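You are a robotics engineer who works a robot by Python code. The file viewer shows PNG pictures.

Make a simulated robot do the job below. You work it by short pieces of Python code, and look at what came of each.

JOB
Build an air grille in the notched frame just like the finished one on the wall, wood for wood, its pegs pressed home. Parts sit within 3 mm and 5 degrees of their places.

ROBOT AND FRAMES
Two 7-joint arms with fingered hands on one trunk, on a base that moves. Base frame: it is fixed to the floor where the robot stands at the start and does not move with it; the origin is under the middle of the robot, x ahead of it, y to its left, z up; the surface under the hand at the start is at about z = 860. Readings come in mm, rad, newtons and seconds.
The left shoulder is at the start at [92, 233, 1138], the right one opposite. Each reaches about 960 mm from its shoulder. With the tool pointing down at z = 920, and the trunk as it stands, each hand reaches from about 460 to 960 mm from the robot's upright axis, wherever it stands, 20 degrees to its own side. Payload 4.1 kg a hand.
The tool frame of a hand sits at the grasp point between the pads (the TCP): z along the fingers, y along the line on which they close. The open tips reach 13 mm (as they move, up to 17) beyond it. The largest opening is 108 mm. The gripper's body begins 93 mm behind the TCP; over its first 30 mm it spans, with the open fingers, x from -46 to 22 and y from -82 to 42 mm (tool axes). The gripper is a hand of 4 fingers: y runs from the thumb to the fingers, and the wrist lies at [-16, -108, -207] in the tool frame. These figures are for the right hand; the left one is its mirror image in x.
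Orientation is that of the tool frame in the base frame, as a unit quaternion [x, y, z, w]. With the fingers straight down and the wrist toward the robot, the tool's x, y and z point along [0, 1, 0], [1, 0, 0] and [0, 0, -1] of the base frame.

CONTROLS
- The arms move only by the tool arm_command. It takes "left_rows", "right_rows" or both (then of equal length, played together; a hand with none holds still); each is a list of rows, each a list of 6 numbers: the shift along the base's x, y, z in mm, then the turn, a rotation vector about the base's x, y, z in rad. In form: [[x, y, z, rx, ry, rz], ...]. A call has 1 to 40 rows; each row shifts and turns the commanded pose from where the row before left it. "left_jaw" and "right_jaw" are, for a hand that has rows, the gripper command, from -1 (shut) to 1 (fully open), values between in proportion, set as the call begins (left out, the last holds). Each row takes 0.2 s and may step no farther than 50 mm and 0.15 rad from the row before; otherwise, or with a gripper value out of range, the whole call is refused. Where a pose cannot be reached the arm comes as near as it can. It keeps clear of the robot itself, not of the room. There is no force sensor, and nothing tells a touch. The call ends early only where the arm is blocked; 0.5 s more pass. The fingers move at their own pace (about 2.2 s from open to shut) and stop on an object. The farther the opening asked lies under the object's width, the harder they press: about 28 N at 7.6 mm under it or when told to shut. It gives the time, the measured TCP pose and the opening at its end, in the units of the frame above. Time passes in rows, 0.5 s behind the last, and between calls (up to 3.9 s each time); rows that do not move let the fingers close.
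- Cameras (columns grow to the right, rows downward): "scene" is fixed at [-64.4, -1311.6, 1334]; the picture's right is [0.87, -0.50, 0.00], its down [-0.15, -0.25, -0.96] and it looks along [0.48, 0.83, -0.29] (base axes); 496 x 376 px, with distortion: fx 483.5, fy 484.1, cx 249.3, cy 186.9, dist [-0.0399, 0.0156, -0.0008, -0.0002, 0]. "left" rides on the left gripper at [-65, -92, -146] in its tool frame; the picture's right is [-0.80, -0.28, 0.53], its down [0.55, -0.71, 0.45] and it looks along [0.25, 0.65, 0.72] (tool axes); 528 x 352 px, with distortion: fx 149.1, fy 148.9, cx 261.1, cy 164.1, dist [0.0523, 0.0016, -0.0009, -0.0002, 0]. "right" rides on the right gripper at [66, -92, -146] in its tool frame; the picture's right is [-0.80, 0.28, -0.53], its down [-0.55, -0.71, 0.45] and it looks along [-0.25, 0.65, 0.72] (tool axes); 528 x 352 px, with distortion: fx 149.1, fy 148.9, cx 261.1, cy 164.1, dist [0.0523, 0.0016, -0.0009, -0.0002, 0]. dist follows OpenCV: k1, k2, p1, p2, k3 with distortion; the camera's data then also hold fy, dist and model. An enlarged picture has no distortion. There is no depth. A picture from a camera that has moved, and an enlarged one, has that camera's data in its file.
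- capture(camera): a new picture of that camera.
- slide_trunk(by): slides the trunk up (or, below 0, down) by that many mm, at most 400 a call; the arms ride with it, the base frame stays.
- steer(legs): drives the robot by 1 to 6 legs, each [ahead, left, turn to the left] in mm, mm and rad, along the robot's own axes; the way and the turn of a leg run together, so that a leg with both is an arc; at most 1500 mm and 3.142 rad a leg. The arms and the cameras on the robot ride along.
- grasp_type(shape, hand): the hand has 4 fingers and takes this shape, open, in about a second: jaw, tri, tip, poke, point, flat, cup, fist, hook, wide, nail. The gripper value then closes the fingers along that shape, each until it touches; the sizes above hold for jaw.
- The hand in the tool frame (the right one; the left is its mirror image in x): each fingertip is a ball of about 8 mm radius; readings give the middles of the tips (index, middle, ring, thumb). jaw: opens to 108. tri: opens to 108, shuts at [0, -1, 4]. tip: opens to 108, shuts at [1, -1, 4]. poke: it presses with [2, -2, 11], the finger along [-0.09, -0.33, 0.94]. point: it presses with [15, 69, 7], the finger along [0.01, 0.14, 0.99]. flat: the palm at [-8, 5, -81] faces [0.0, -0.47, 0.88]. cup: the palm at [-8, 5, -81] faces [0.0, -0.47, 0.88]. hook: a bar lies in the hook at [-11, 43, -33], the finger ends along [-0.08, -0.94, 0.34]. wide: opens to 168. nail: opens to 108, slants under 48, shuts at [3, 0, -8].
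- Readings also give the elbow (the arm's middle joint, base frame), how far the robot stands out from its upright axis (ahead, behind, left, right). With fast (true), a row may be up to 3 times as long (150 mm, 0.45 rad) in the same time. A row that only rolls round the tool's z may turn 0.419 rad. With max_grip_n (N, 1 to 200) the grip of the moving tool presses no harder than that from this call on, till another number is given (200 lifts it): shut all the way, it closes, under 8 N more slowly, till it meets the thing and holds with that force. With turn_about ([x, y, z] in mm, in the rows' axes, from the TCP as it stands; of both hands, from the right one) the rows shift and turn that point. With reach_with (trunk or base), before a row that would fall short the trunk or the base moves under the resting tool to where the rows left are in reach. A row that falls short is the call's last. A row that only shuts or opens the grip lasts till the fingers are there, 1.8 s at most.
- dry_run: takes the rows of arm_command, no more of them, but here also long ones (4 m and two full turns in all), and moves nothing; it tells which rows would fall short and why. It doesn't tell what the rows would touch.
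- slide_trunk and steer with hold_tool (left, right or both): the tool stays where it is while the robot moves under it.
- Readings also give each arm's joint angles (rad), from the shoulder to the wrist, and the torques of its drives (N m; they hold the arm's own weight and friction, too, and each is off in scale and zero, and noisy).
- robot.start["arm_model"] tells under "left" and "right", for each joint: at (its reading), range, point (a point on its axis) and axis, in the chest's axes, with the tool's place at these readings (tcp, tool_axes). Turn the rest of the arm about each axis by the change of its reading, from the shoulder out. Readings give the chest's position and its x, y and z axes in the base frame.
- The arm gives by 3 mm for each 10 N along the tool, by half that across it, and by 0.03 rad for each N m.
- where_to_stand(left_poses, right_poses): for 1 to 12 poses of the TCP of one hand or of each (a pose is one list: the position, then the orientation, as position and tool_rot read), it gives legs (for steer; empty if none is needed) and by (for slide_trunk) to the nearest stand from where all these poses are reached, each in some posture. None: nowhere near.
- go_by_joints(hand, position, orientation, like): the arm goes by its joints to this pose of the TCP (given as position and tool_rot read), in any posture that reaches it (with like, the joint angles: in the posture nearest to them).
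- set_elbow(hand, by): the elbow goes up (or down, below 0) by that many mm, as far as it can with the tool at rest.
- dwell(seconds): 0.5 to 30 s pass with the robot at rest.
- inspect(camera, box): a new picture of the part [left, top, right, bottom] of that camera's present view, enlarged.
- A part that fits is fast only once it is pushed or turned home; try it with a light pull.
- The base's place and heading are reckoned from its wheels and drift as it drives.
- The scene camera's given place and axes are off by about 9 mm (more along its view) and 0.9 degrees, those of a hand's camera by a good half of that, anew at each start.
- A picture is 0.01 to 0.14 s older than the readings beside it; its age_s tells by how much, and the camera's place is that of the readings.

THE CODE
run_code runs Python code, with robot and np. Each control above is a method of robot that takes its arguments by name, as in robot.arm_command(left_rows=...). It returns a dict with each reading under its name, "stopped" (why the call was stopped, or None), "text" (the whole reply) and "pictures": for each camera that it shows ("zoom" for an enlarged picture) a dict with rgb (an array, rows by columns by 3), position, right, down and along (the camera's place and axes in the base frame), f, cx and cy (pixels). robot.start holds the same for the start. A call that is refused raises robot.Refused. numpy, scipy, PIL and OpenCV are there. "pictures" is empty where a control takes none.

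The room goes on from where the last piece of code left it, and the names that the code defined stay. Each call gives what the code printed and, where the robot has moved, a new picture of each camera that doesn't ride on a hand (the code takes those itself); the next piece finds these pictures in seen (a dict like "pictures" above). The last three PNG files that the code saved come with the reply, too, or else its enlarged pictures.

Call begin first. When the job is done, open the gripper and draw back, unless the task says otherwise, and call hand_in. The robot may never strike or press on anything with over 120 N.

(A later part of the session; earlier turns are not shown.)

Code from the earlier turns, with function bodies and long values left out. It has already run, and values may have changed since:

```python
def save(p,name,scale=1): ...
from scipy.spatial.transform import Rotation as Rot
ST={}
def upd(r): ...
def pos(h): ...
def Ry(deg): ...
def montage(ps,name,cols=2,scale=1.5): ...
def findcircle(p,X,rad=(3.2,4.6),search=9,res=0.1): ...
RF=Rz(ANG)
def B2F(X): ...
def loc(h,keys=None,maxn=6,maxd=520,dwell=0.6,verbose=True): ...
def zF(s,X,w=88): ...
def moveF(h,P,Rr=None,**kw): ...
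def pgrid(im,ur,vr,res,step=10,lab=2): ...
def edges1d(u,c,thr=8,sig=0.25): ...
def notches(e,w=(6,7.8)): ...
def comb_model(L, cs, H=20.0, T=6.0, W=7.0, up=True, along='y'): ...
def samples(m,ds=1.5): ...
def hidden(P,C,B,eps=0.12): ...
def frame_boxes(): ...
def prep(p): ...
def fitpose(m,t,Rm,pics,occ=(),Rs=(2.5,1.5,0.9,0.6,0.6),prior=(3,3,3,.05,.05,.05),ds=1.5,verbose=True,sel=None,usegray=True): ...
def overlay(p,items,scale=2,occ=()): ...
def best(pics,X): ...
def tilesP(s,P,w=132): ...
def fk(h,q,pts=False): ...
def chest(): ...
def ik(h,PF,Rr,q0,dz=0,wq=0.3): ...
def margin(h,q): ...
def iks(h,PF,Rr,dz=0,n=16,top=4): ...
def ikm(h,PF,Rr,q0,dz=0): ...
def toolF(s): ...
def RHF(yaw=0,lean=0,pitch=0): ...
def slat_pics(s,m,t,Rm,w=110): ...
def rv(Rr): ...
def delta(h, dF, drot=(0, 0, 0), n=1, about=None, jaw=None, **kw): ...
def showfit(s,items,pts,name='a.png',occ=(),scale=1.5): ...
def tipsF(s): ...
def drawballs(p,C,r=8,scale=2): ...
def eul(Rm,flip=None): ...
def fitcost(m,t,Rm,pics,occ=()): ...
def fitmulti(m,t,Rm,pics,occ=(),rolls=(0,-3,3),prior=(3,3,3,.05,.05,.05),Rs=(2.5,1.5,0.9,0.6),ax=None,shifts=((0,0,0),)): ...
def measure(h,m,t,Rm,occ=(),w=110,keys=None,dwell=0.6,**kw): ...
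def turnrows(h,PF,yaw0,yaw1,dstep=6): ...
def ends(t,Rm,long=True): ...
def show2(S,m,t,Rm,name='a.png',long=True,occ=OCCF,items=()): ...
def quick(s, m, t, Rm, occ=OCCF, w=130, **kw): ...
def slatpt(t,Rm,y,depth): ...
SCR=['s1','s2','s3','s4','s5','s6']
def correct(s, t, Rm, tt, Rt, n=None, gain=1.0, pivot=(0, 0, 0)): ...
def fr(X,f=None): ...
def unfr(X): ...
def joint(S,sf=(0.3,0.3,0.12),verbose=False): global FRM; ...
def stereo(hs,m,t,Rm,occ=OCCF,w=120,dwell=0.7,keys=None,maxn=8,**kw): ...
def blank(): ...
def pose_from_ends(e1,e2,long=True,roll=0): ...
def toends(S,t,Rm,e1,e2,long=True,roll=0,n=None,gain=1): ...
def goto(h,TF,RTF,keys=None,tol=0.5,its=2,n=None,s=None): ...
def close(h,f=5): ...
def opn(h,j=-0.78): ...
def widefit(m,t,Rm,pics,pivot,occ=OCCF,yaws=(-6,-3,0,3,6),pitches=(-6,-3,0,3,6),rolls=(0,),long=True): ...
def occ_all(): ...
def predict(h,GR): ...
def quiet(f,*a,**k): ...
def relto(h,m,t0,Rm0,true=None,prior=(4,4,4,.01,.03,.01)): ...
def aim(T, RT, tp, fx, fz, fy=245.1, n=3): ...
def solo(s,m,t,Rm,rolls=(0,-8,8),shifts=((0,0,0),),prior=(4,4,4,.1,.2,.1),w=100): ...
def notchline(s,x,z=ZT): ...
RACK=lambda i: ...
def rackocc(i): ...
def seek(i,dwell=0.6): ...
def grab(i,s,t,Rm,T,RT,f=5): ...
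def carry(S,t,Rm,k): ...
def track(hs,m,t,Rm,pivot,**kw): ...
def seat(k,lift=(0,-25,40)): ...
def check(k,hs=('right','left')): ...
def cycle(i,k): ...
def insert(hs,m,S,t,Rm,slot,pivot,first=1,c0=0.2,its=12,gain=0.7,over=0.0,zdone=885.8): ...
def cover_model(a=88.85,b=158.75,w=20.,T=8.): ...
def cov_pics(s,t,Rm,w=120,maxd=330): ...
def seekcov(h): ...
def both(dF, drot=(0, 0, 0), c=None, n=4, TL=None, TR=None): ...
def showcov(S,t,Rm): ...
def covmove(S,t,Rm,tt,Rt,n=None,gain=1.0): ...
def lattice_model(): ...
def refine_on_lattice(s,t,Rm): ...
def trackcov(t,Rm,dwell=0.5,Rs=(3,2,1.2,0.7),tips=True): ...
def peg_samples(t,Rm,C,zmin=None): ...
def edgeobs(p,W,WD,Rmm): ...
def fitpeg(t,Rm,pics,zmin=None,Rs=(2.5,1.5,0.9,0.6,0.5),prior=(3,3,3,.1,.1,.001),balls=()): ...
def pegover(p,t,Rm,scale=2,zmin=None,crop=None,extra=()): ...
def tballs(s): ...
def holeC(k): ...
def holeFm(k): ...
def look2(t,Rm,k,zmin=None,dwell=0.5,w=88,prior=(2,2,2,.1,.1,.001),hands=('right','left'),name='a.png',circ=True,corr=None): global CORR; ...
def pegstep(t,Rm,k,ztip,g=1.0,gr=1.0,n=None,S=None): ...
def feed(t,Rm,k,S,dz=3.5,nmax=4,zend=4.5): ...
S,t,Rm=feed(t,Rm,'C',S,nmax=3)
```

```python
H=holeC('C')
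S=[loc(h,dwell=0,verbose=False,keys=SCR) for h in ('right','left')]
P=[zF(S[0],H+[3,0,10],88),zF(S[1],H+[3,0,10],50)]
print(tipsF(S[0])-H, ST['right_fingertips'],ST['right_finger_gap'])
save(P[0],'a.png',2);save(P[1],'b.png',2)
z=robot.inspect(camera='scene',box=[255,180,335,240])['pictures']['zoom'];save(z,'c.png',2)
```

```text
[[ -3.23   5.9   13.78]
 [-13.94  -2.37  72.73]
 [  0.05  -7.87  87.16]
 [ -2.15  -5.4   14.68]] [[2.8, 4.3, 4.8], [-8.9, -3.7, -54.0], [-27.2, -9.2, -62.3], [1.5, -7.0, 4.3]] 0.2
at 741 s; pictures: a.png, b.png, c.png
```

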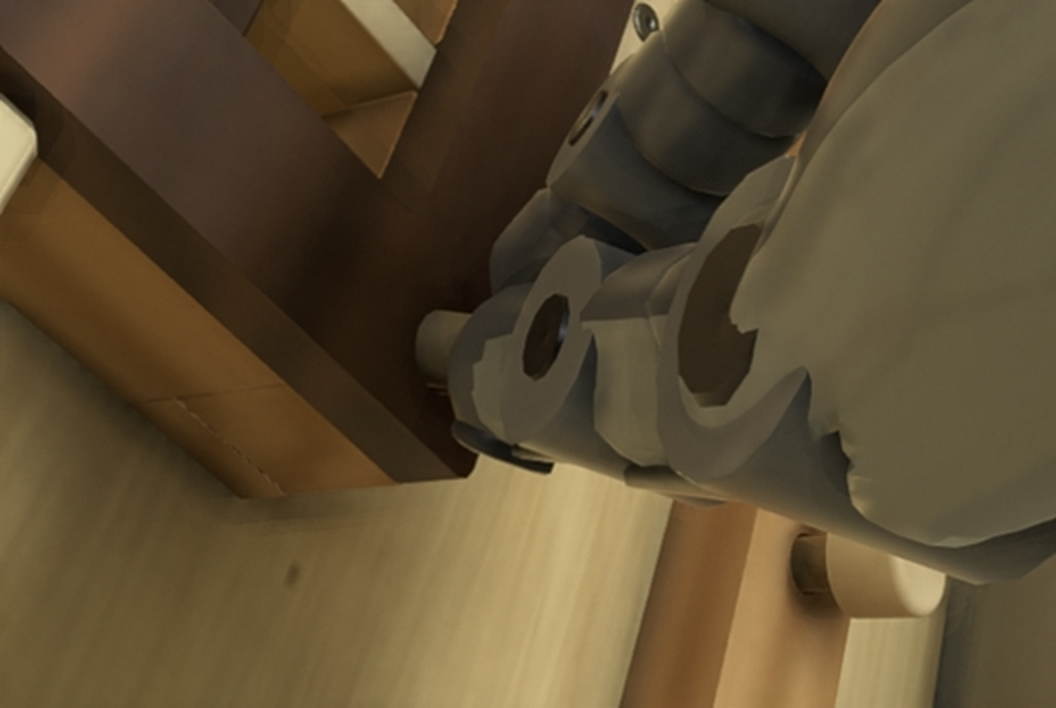

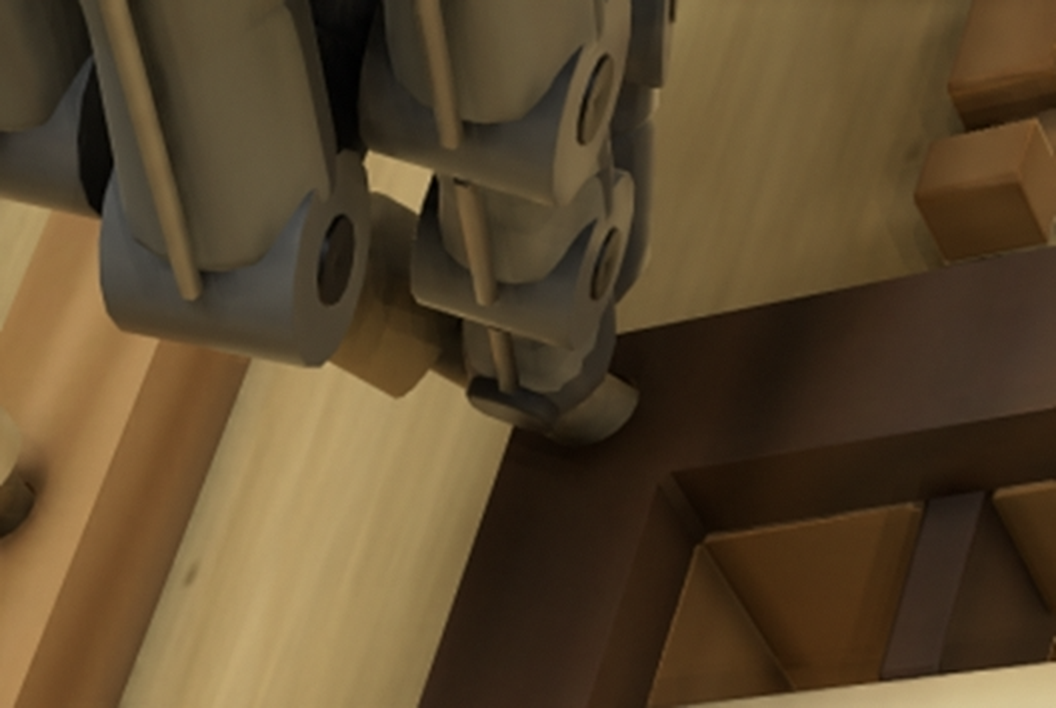

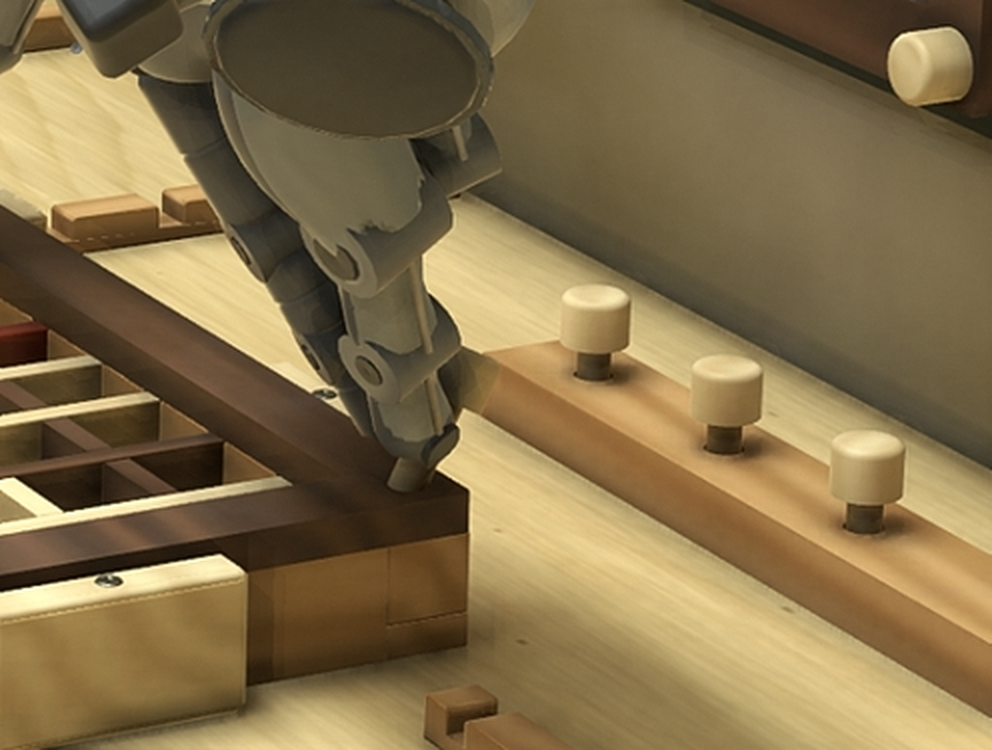

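```python
def lz(box=None,w=50):
    S=loc('left',dwell=0,verbose=False,keys=SCR);return zF(S,H+[5,0,10],w)
def sz(): return robot.inspect(camera='scene',box=[270,198,310,228])['pictures']['zoom']
ims=[lz()];ims2=[sz()]
for i in range(2):
    delta('right',[-1.0,0,0.8],n=5);ims.append(lz());ims2.append(sz());print(B2F(pos('right')),ST['right_fingertips'],ST['right_finger_gap'])
montage(ims+ims2,'a.png',3,1.2)
```

```text
[  76.35 -149.77  917.9 ] [[2.7, 5.5, 5.1], [-9.0, -3.5, -54.9], [-26.8, -7.1, -63.4], [1.5, -7.0, 4.3]] 0.2
[  75.46 -149.84  917.7 ] [[2.7, 5.5, 5.1], [-9.0, -3.5, -54.9], [-26.8, -7.1, -63.4], [0.7, -6.3, 3.5]] 0.2
at 745 s; pictures: scene, a.png
```

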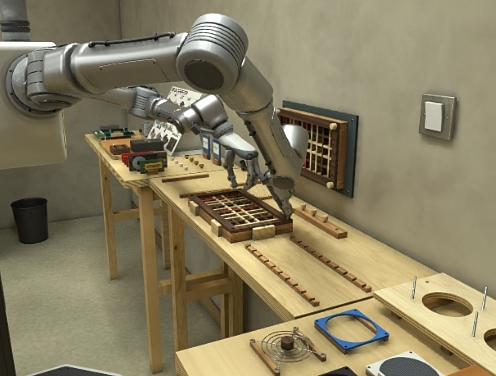

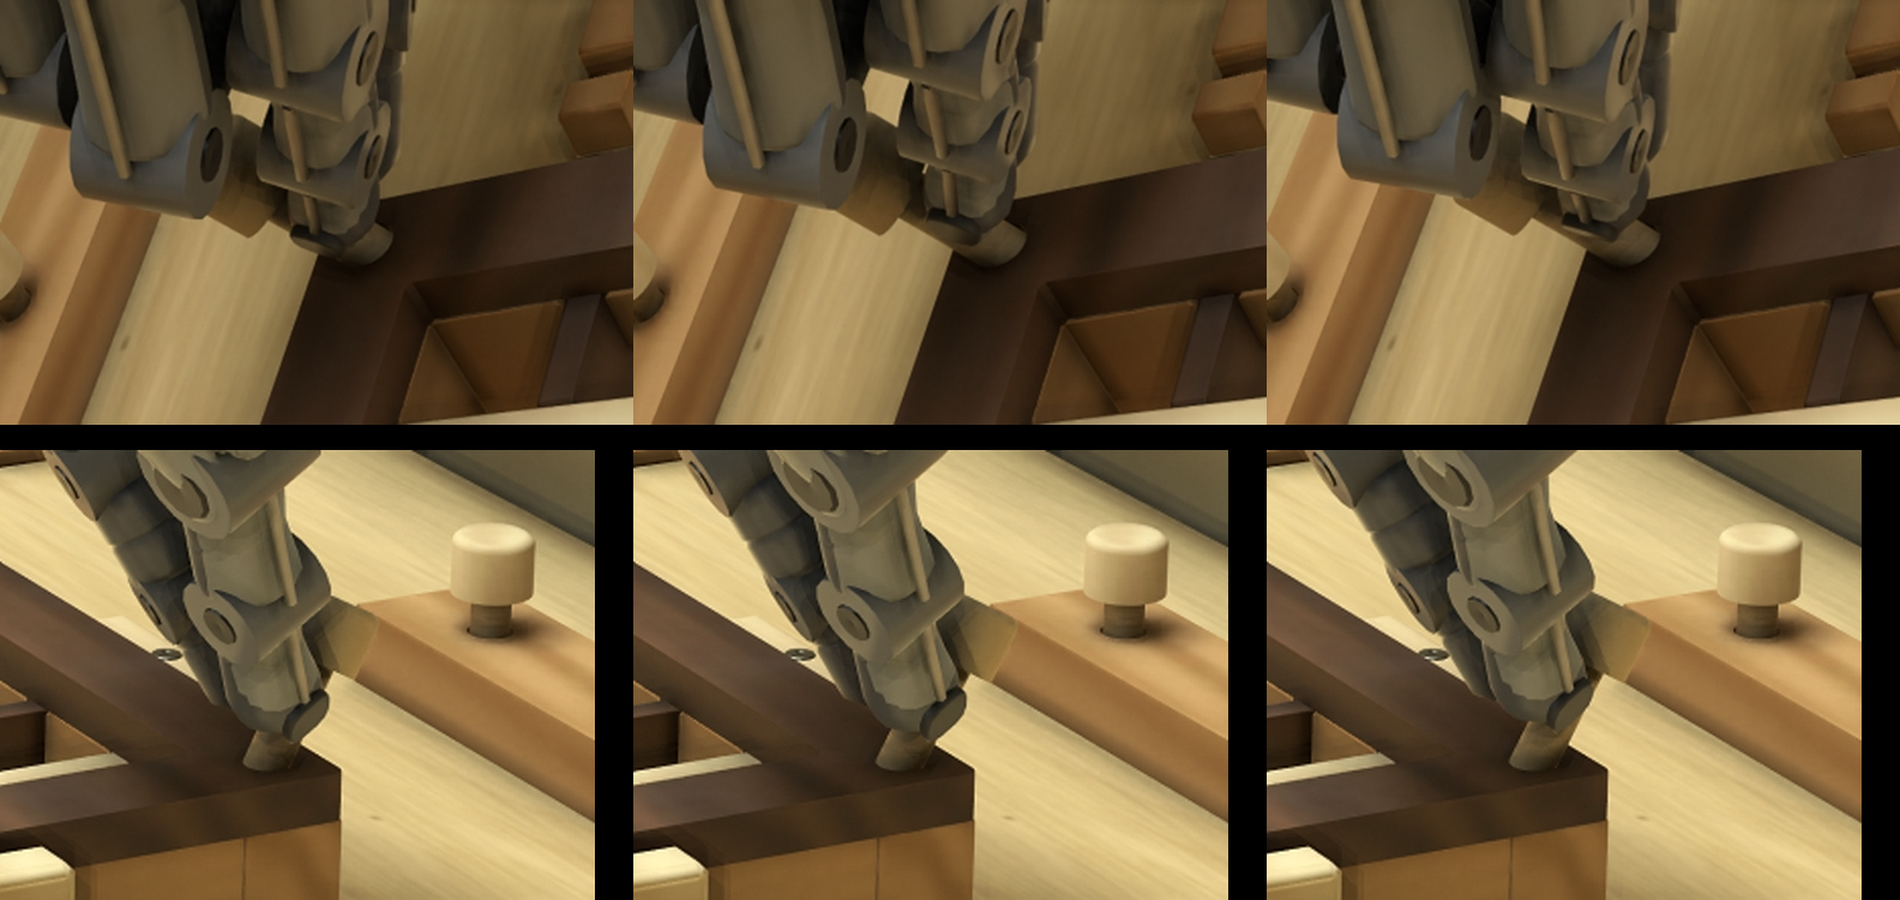

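```python
ims=[];ims2=[]
for i in range(3):
    delta('right',[-2.0,0,0.8],n=6);ims.append(lz());ims2.append(sz());print(B2F(pos('right')),ST['right_fingertips'],ST['right_finger_gap'])
montage(ims+ims2,'a.png',3,1.2)
```

```text
[  72.05 -149.91  919.6 ] [[2.1, 5.0, 5.1], [-9.1, -4.2, -55.4], [-27.5, -7.4, -64.0], [0.7, -6.3, 3.5]] 0.2
[  72.44 -149.78  920.3 ] [[1.3, 2.6, 3.5], [-10.7, -3.8, -55.4], [-27.8, -6.9, -62.8], [0.7, -9.2, 3.6]] 0.2
[  69.81 -149.49  920.5 ] [[1.3, 2.6, 3.5], [-10.6, -3.7, -50.9], [-26.5, -7.6, -59.5], [0.7, -9.2, 3.6]] 0.2
at 752 s; pictures: scene, a.png
```

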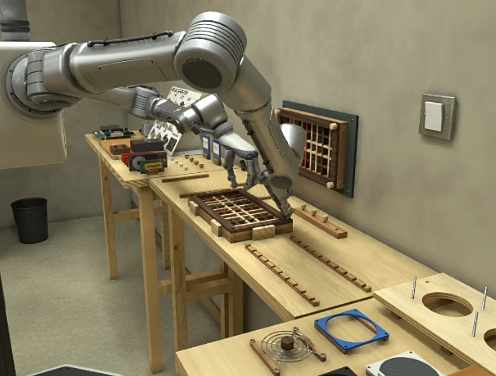

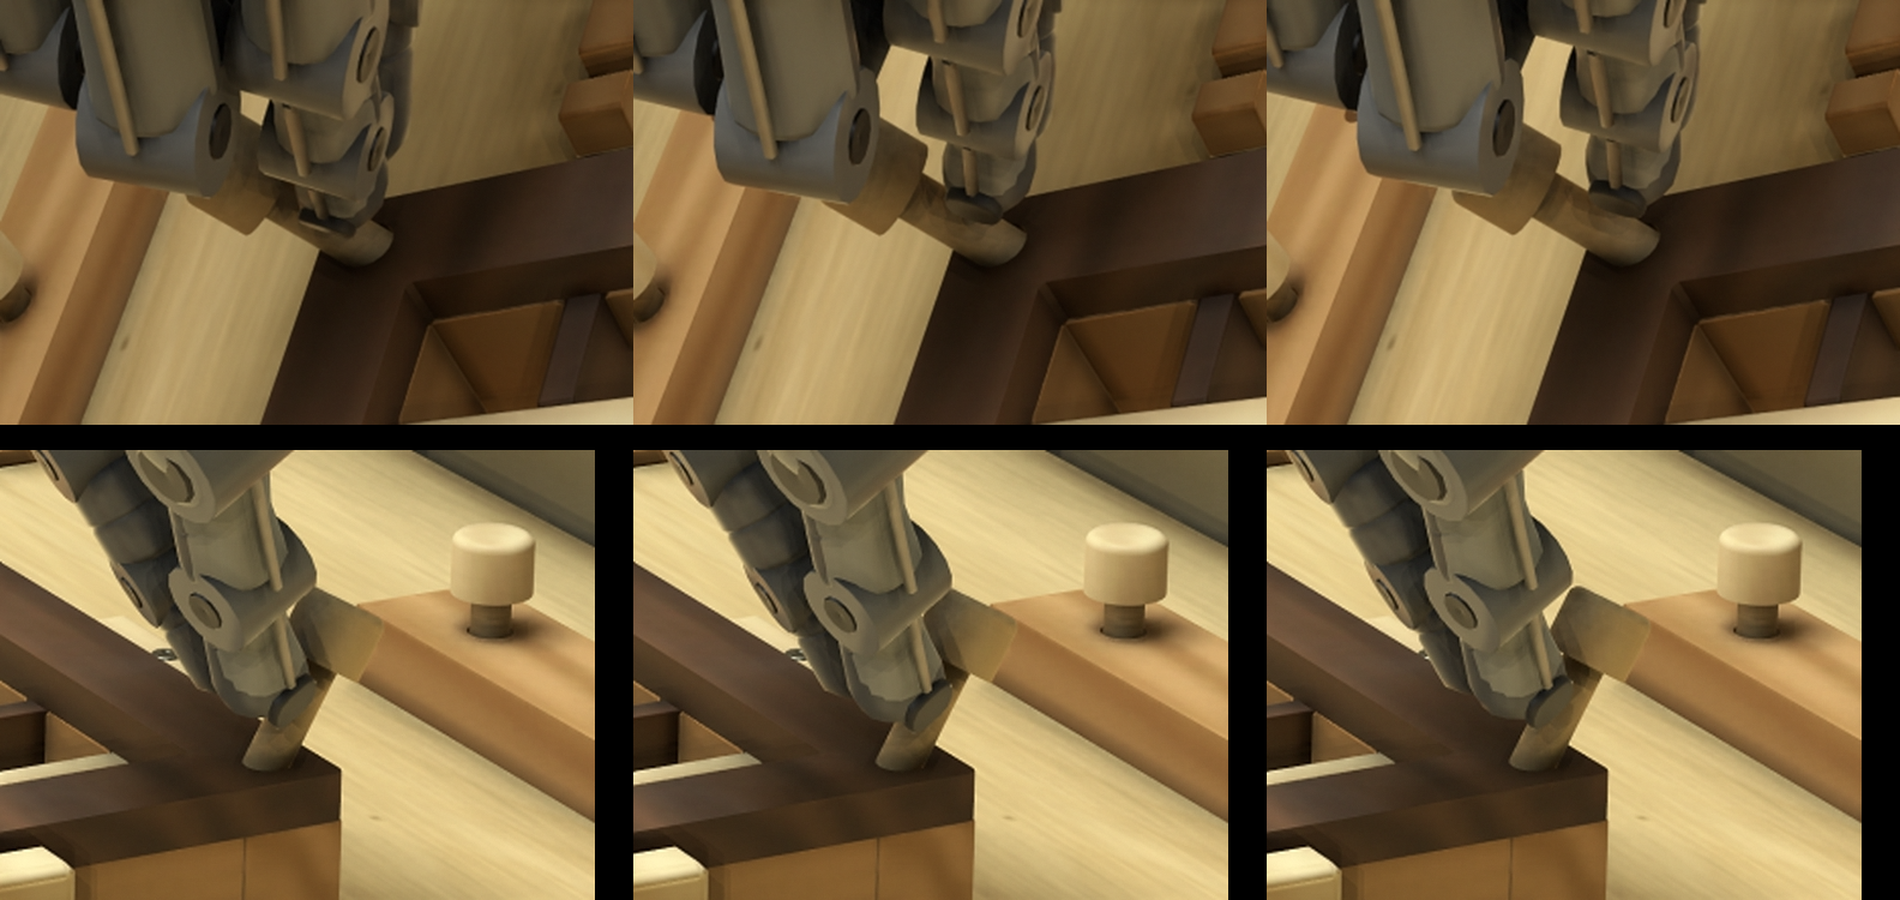

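```python
delta('right',[-12,0,6],n=5);delta('right',[0,0,30],n=4);opn('right',-0.58)
delta('right',[20,15,5],n=3)
t=H+Ry(33).apply([0,0,19.5]);Rm=Ry(33)
S,P,t,Rm=look2(t,Rm,'C',circ=False,zmin=898,w=70,prior=(4,4,4,.2,.2,.001))
ax=Rm.apply([0,0,1]);l=(t[2]-H[2])/ax[2];print('axis meets top at',t-ax*l-H,'len above',l)
save(P[0],'b.png',2)
```

```text
opened 21.8 [[1.3, 17.6, 3.8], [-10.6, -3.7, -50.9], [-26.5, -7.6, -59.5], [-0.6, -20.2, 2.6]]
t=759.5 head-H [10.15  1.21 16.66] tilt [-2.23 29.99] tip-H [-1.85  0.39 -4.11] [0.57, 0.52] [113, 115] gap 21.8 rel [  7.49 -14.38  49.06] TCP [  78.62 -133.43  962.09]
axis meets top at [0.53 0.55 0.  ] len above 19.251838897205797
at 759 s; pictures: scene, a.png, b.png
```

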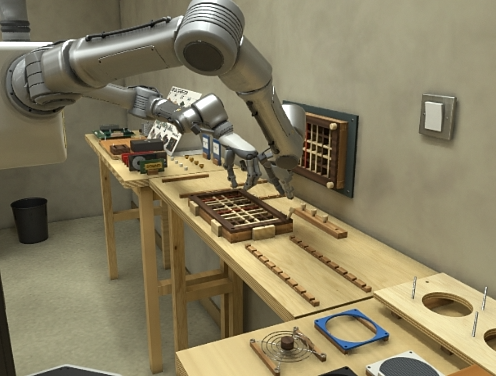

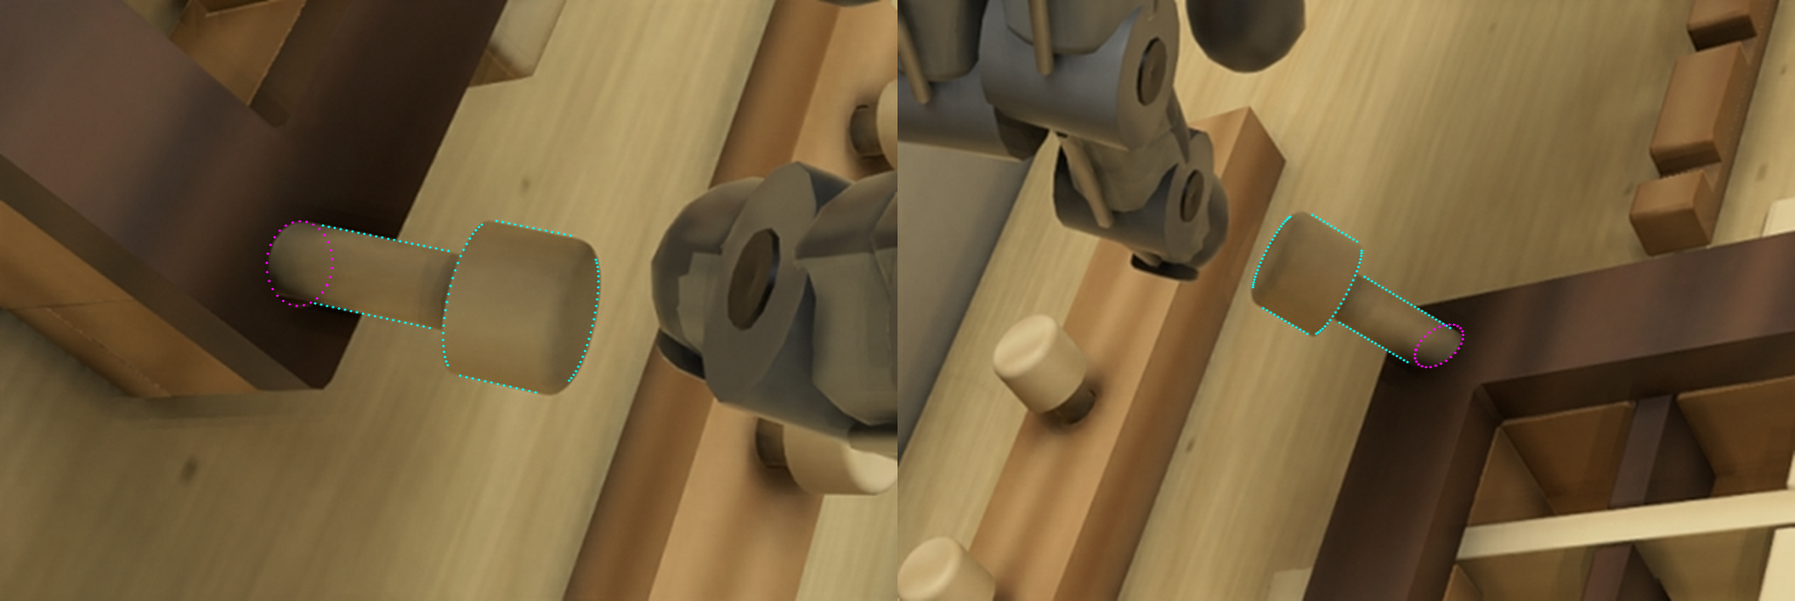

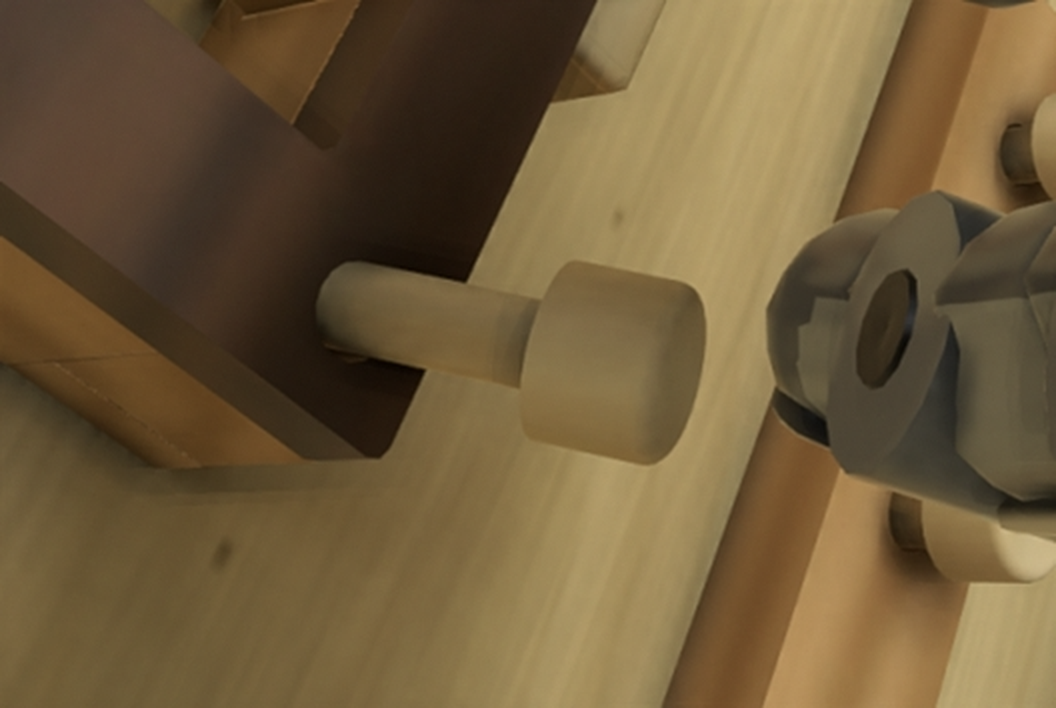

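```python
tpeg,Rpeg=t.copy(),Rm
PM=np.array([0.7,0.25,3.8])
RG=Ry(4)*RHF(90)
c=tpeg+Rpeg.apply([0,0,6.3])-CORR[0]*0;TG=c-RG.apply(PM);print(TG)
moveF('right',TG+[0,0,38],RF*RG,step=15,rstep=0.08)
s=goto('right',TG+[0,0,22],RG,keys=SCR,its=1)
s=goto('right',TG+[0,0,0],RG,keys=SCR,its=2,s=s,tol=0.4)
S,P,t,Rm=look2(tpeg,Rpeg,'C',circ=False,zmin=898,w=70,prior=(1,1,1,.05,.05,.001))
print(tipsF(S[0])[[0,3]]-(t+Rm.apply([0,0,6.3])))
```

```text
[  93.87 -147.61  922.85]
right at [ 633.6 -337.5  959.8] err [ 0.87  0.86 -1.05] rot err deg [-0.05 -0.21  0.14] gap 21.8
  goto right [  93.26 -148.13  943.84] err [-0.61 -0.52 -1.01] [ 0.04  0.37 -0.19] s3s2s4s1s5 elbow z 1317.5
  goto right [  94.12 -147.32  923.36] err [0.25 0.29 0.51] [-0.11 -0.01 -0.19] s3s2s4s1s5 elbow z 1305.2
t=765.9 head-H [10.04  1.35 16.77] tilt [-2.58 29.71] tip-H [-1.86  0.4  -4.05] [0.65, 0.65] [90, 103] gap 21.8 rel [ 3.78 -0.13  9.86] TCP [  94.11 -147.3   923.34]
[[ -0.17  17.48   0.37]
 [  1.69 -20.32   1.51]]
at 766 s; pictures: scene, a.png
```

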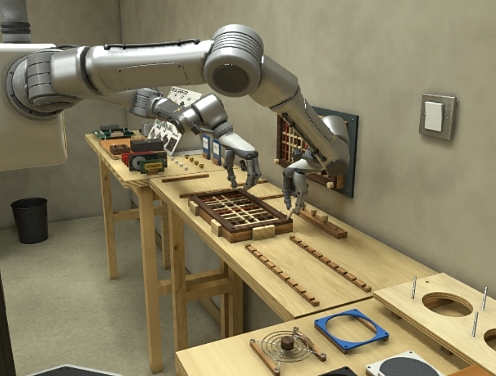

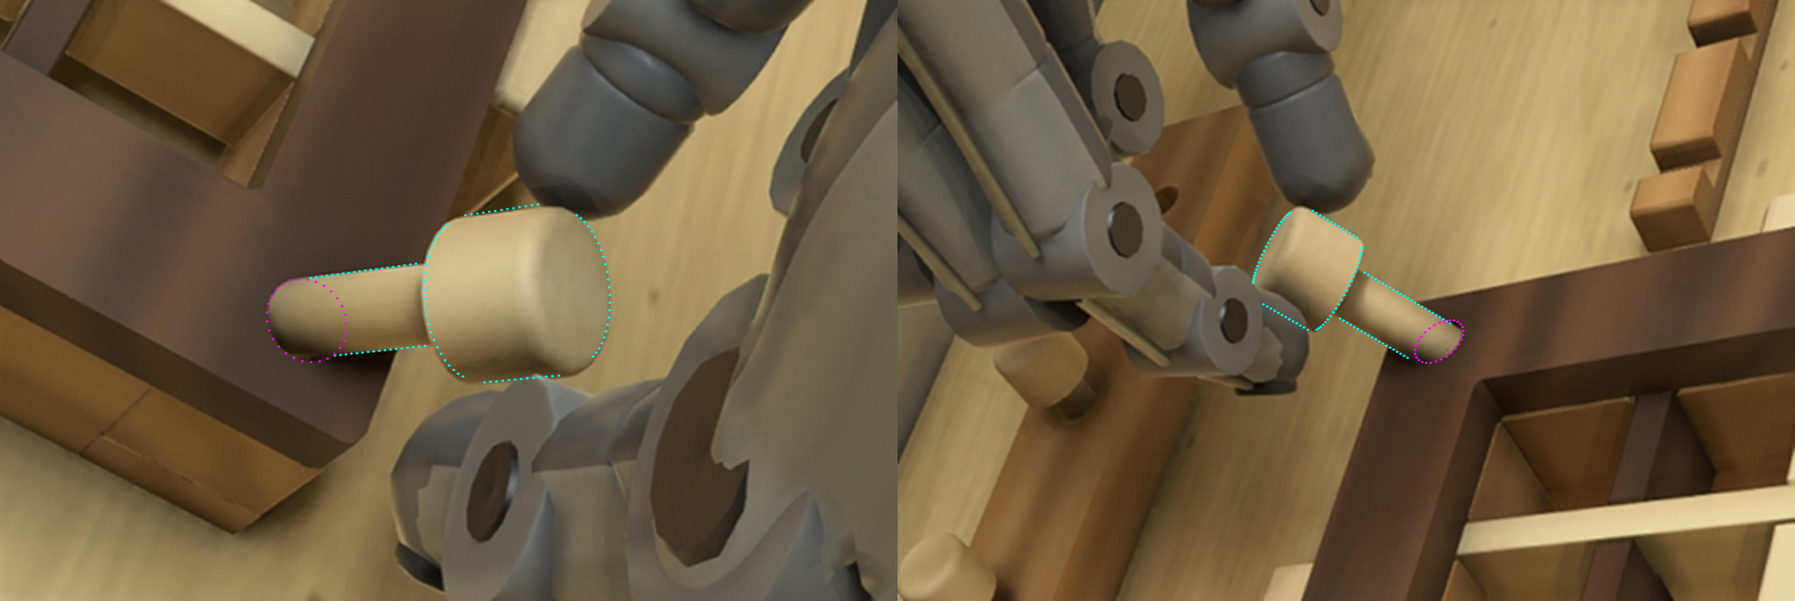

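```python
close('right',4)
S,P,t,Rm=look2(t,Rm,'C',circ=False,zmin=898,w=70,prior=(1,1,1,.05,.05,.001))
def pinchoff(S,t,Rm):
    tt=tipsF(S[0])[[0,3]]+CORR[0];return Rm.inv().apply(tt-t)
print(pinchoff(S,t,Rm))
```

```text
closed 8.6 [[0.7, 14.3, 5.1], [-9.1, -4.1, -58.7], [-27.4, -6.6, -67.0], [-0.3, -13.2, 4.3]]
t=768.3 head-H [ 9.77  0.87 16.55] tilt [-1.28 29.55] tip-H [-2.06  0.4  -4.32] [0.81, 0.59] [66, 75] gap 8.6 rel [ 3.69 -0.52  9.99] TCP [  93.76 -147.39  923.26]
[[  0.23  14.62   5.87]
 [  1.03 -12.89   6.48]]
at 768 s; pictures: scene, a.png
```

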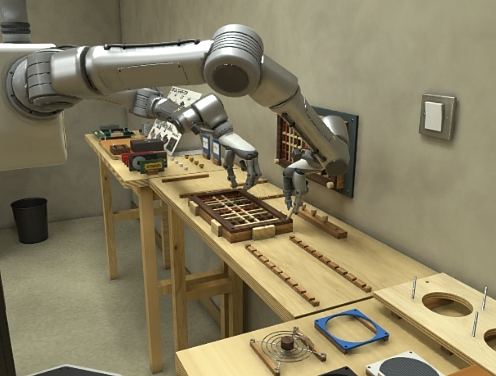

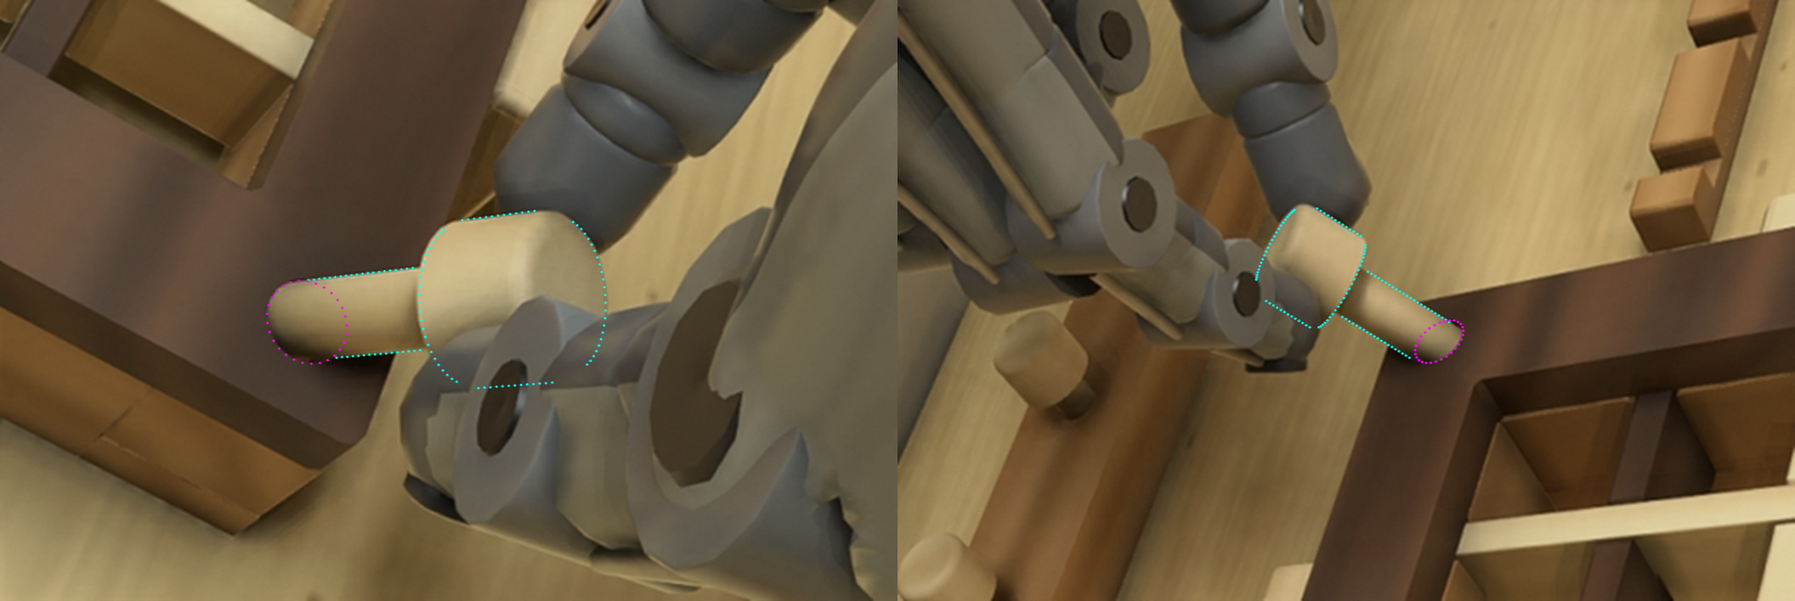

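```python
for i in range(3):
    ax=Rm.apply([0,0,1]);piv=t-ax*(t[2]-H[2]+1)/ax[2]
    er=-rv(Rm)*[1,1,0]/(3-i);e=np.r_[(H-piv)[:2]*0.4,0.25]
    T,RT=toolF(S[0])
    delta('right',e,er,n=6,about=piv-T-CORR[0])
    Rr=Rot.from_rotvec(np.radians(er));t=piv+e+Rr.apply(t-piv);Rm=Rr*Rm
    S,P,t,Rm=look2(t,Rm,'C',circ=False,zmin=898,w=70,prior=(1.5,1.5,1.5,.07,.07,.001));po=pinchoff(S,t,Rm);print(po.ravel())
    if np.linalg.norm(po[0]-po[1])<25.5: print('slipping');break
```

```text
t=770.5 head-H [ 6.88  0.34 17.74] tilt [-2.27 20.09] tip-H [-1.37 -0.54 -4.79] [0.8, 0.53] [61, 67] gap 8.6 rel [ 4.09 -0.79  9.65] TCP [  89.55 -147.71  924.76]
[ -0.34  12.94   6.53   0.81 -11.86   6.53]
slipping
at 770 s; pictures: scene, a.png
```

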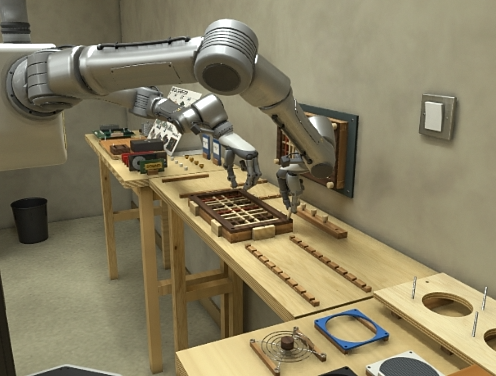

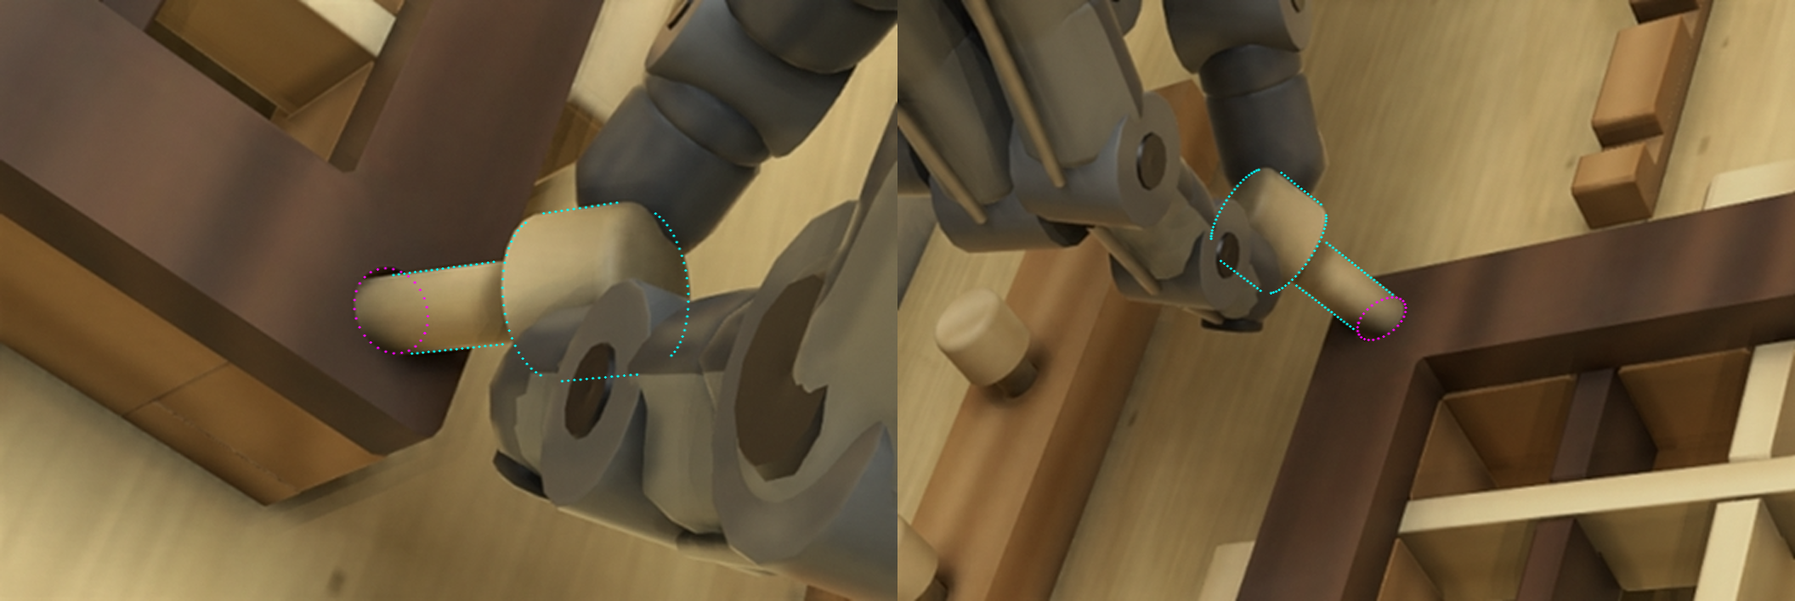

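```python
for i in range(1,3):
    ax=Rm.apply([0,0,1]);piv=t-ax*(t[2]-H[2]+1)/ax[2]
    er=-rv(Rm)*[1,1,0]/(3-i);e=np.r_[(H-piv)[:2]*0.4,0.0]
    T,RT=toolF(S[0])
    delta('right',e,er,n=5,about=piv-T-CORR[0])
    Rr=Rot.from_rotvec(np.radians(er));t=piv+e+Rr.apply(t-piv);Rm=Rr*Rm
    S,P,t,Rm=look2(t,Rm,'C',circ=False,zmin=898,w=70,prior=(1.5,1.5,1.5,.07,.07,.001));po=pinchoff(S,t,Rm);print(po.ravel())
    if abs(po[:,0].mean())>2: print('slipping');break
```

```text
t=772.5 head-H [ 2.99 -0.39 18.14] tilt [-0.65  9.82] tip-H [-1.11 -0.64 -5.51] [0.77, 0.36] [55, 45] gap 9.8 rel [ 4.74 -0.84 10.56] TCP [  84.21 -148.66  926.62]
[  0.41  13.27   8.13   0.96 -11.83   7.72]
t=774.5 head-H [ 1.03 -0.59 19.58] tilt [1.18 1.14] tip-H [ 0.56 -0.09 -4.41] [0.73, 0.53] [65, 59] gap 8.8 rel [ 4.21 -1.    9.97] TCP [  80.06 -148.82  927.42]
[ -0.55  13.07   7.07   0.99 -11.7    6.88]
at 774 s; pictures: scene, a.png
```

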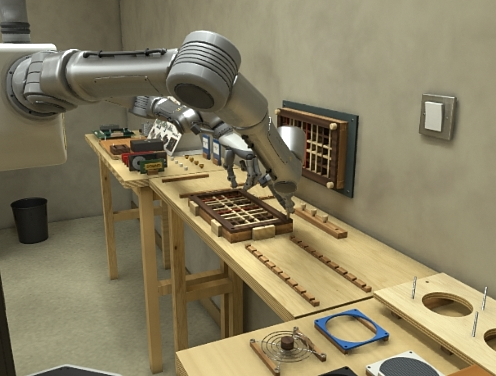

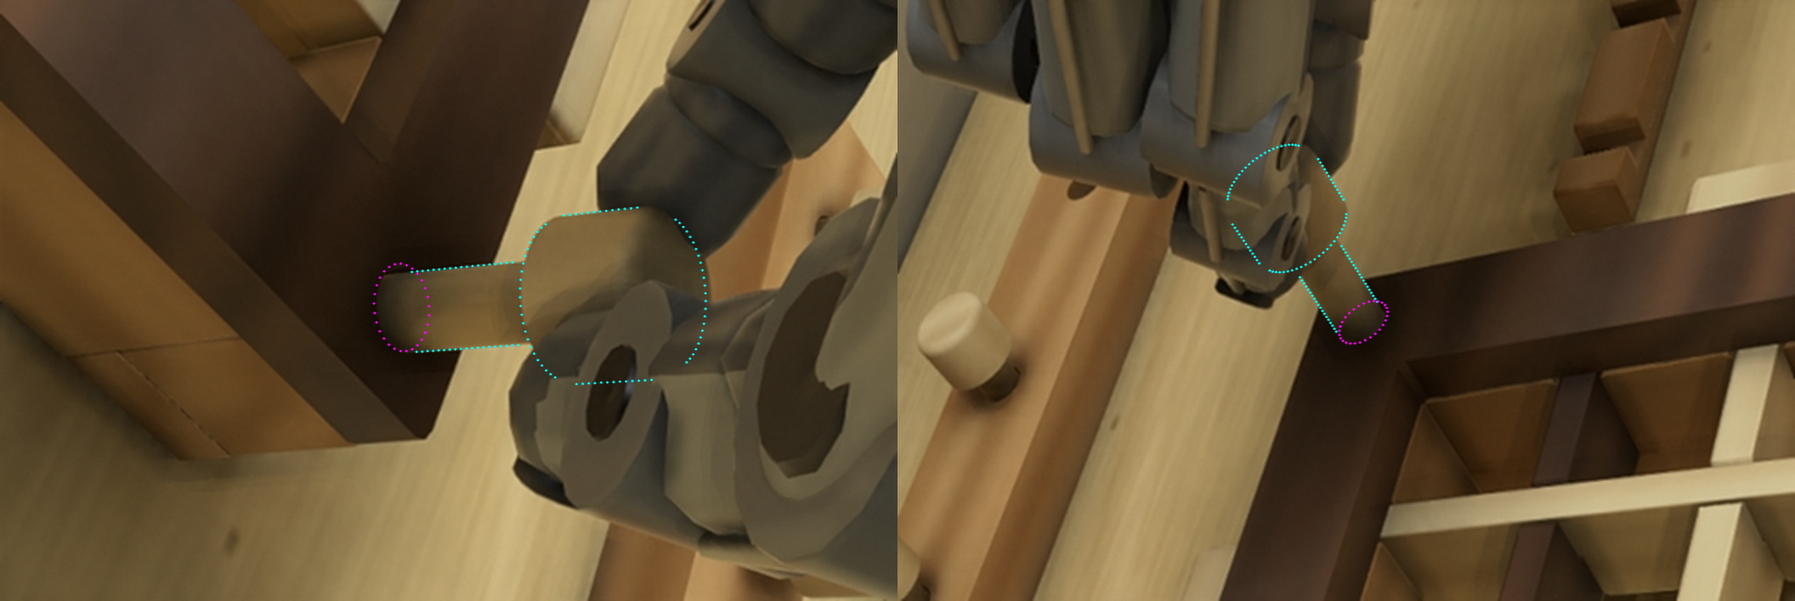

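```python
def feed(t,Rm,k,S,dz=1.5,nmax=4,zend=4.5,tol=1.3):
    H=holeC(k);po0=pinchoff(S,t,Rm).mean(0)
    for i in range(nmax):
        z0=t[2];d=min(dz,t[2]-H[2]-zend)
        if d<0.7: break
        e=np.r_[np.clip((H-t)[:2]*0.5,-.5,.5),-d];delta('right',e,n=2)
        S,P,t,Rm=look2(t+e,Rm,k,circ=False,zmin=898,w=70,dwell=0.5,prior=(1.5,1.5,1.5,.07,.07,.001));po=pinchoff(S,t,Rm);print('     pinch',po.ravel(),'torques',ST['right_joint torques'])
        if abs(po.mean(0)[0])>1.5 or po0[2]-po.mean(0)[2]>tol or np.linalg.norm(rv(Rm)[:2])>4: print('stop');break
    return S,t,Rm
S,t,Rm=feed(t,Rm,'C',S,nmax=3)
```

```text
t=775.9 head-H [ 0.32 -0.15 18.54] tilt [1.3  1.17] tip-H [-0.16  0.4  -5.45] [0.74, 0.52] [63, 52] gap 8.3 rel [ 4.25 -1.01  9.87] TCP [  79.43 -148.36  926.3 ]
     pinch [ -0.47  13.1    6.96   1.07 -11.67   6.83] torques [19.32, 9.34, 8.56, -0.66, 0.36, -0.01, 0.19]
t=777.3 head-H [ 0.14  0.02 16.44] tilt [ 1.61 -0.23] tip-H [ 0.24  0.7  -7.55] [0.8, 0.5] [51, 43] gap 8.5 rel [ 4.04 -0.45 10.06] TCP [  78.98 -148.75  924.26]
     pinch [ -0.55  12.57   6.98   0.11 -11.82   7.31] torques [18.22, 9.43, 8.39, -0.92, 0.36, -0.04, 0.21]
t=778.7 head-H [ 0.09  0.05 15.34] tilt [ 1.53 -0.3 ] tip-H [ 0.22  0.69 -8.65] [0.81, 0.49] [50, 38] gap 9.1 rel [ 3.9  -0.58  9.44] TCP [  79.08 -148.57  922.55]
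     pinch [ -0.4   12.7    6.39   0.26 -11.69   6.67] torques [17.59, 9.39, 7.51, -0.72, 0.22, -0.05, 0.25]
at 779 s; pictures: scene, a.png
```

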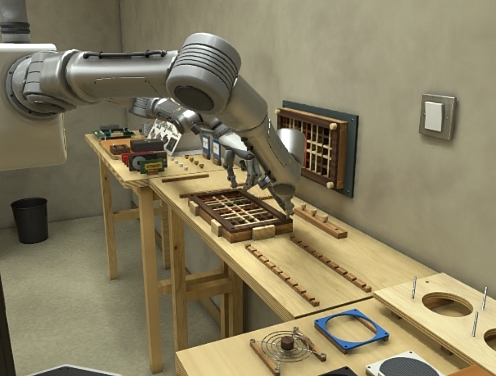

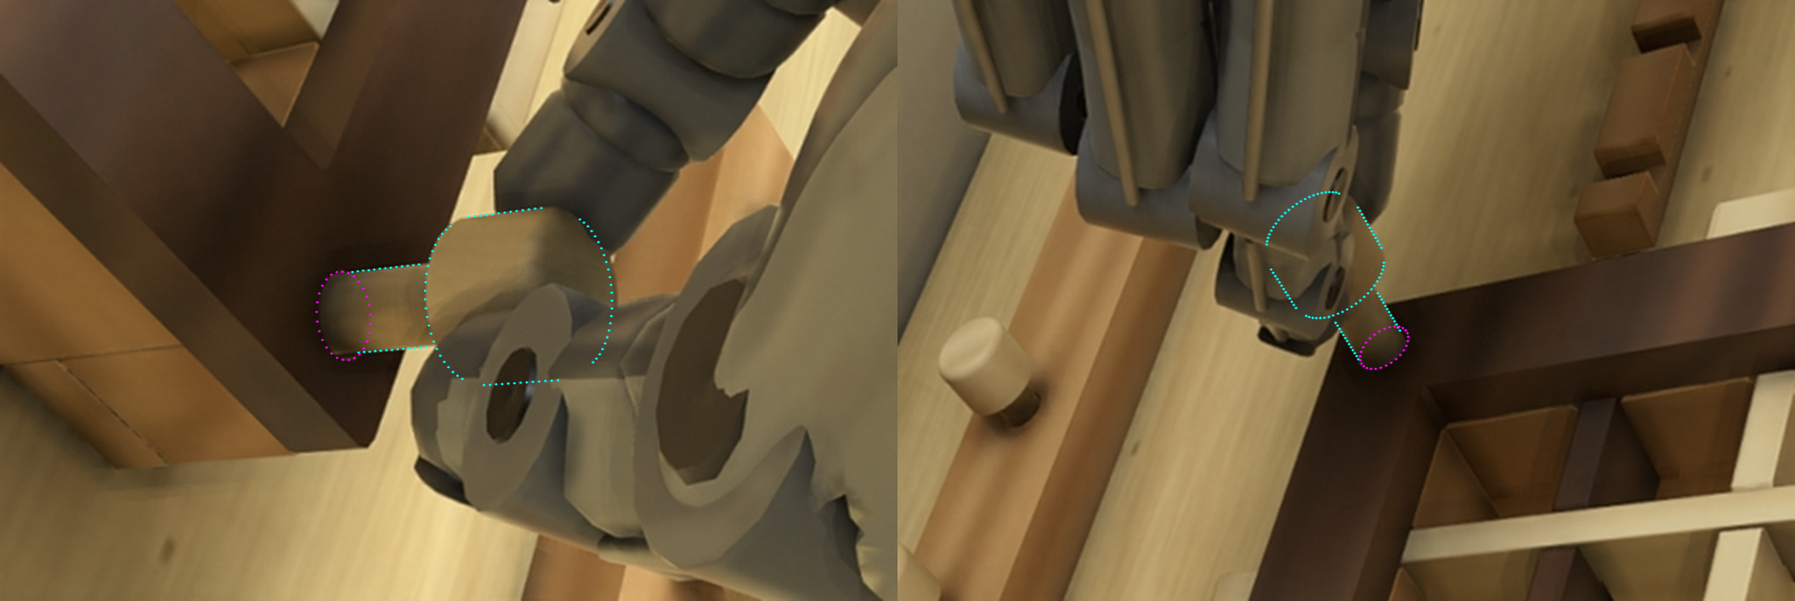

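```python
S,t,Rm=feed(t,Rm,'C',S,nmax=3,tol=1.0)
```

```text
t=780.1 head-H [-0.06  0.72 15.01] tilt [ 0.01 -0.71] tip-H [ 0.23  0.73 -8.99] [0.77, 0.47] [50, 30] gap 9.1 rel [ 3.39 -0.79  8.92] TCP [  78.67 -147.66  921.53]
     pinch [ -0.6   12.76   6.04   0.05 -11.64   5.69] torques [17.43, 8.97, 7.37, -0.74, 0.16, 0.01, 0.24]
t=781.5 head-H [ 0.34  0.35 14.98] tilt [ 0.97 -0.01] tip-H [ 0.35  0.76 -9.01] [0.74, 0.46] [47, 29] gap 9.5 rel [ 2.55 -0.67  8.02] TCP [  78.73 -148.11  920.33]
     pinch [ -1.03  12.76   4.65  -0.38 -11.64   4.7 ] torques [16.92, 8.98, 7.9, -0.41, 0.19, -0.02, 0.23]
stop
at 782 s; pictures: scene, a.png
```

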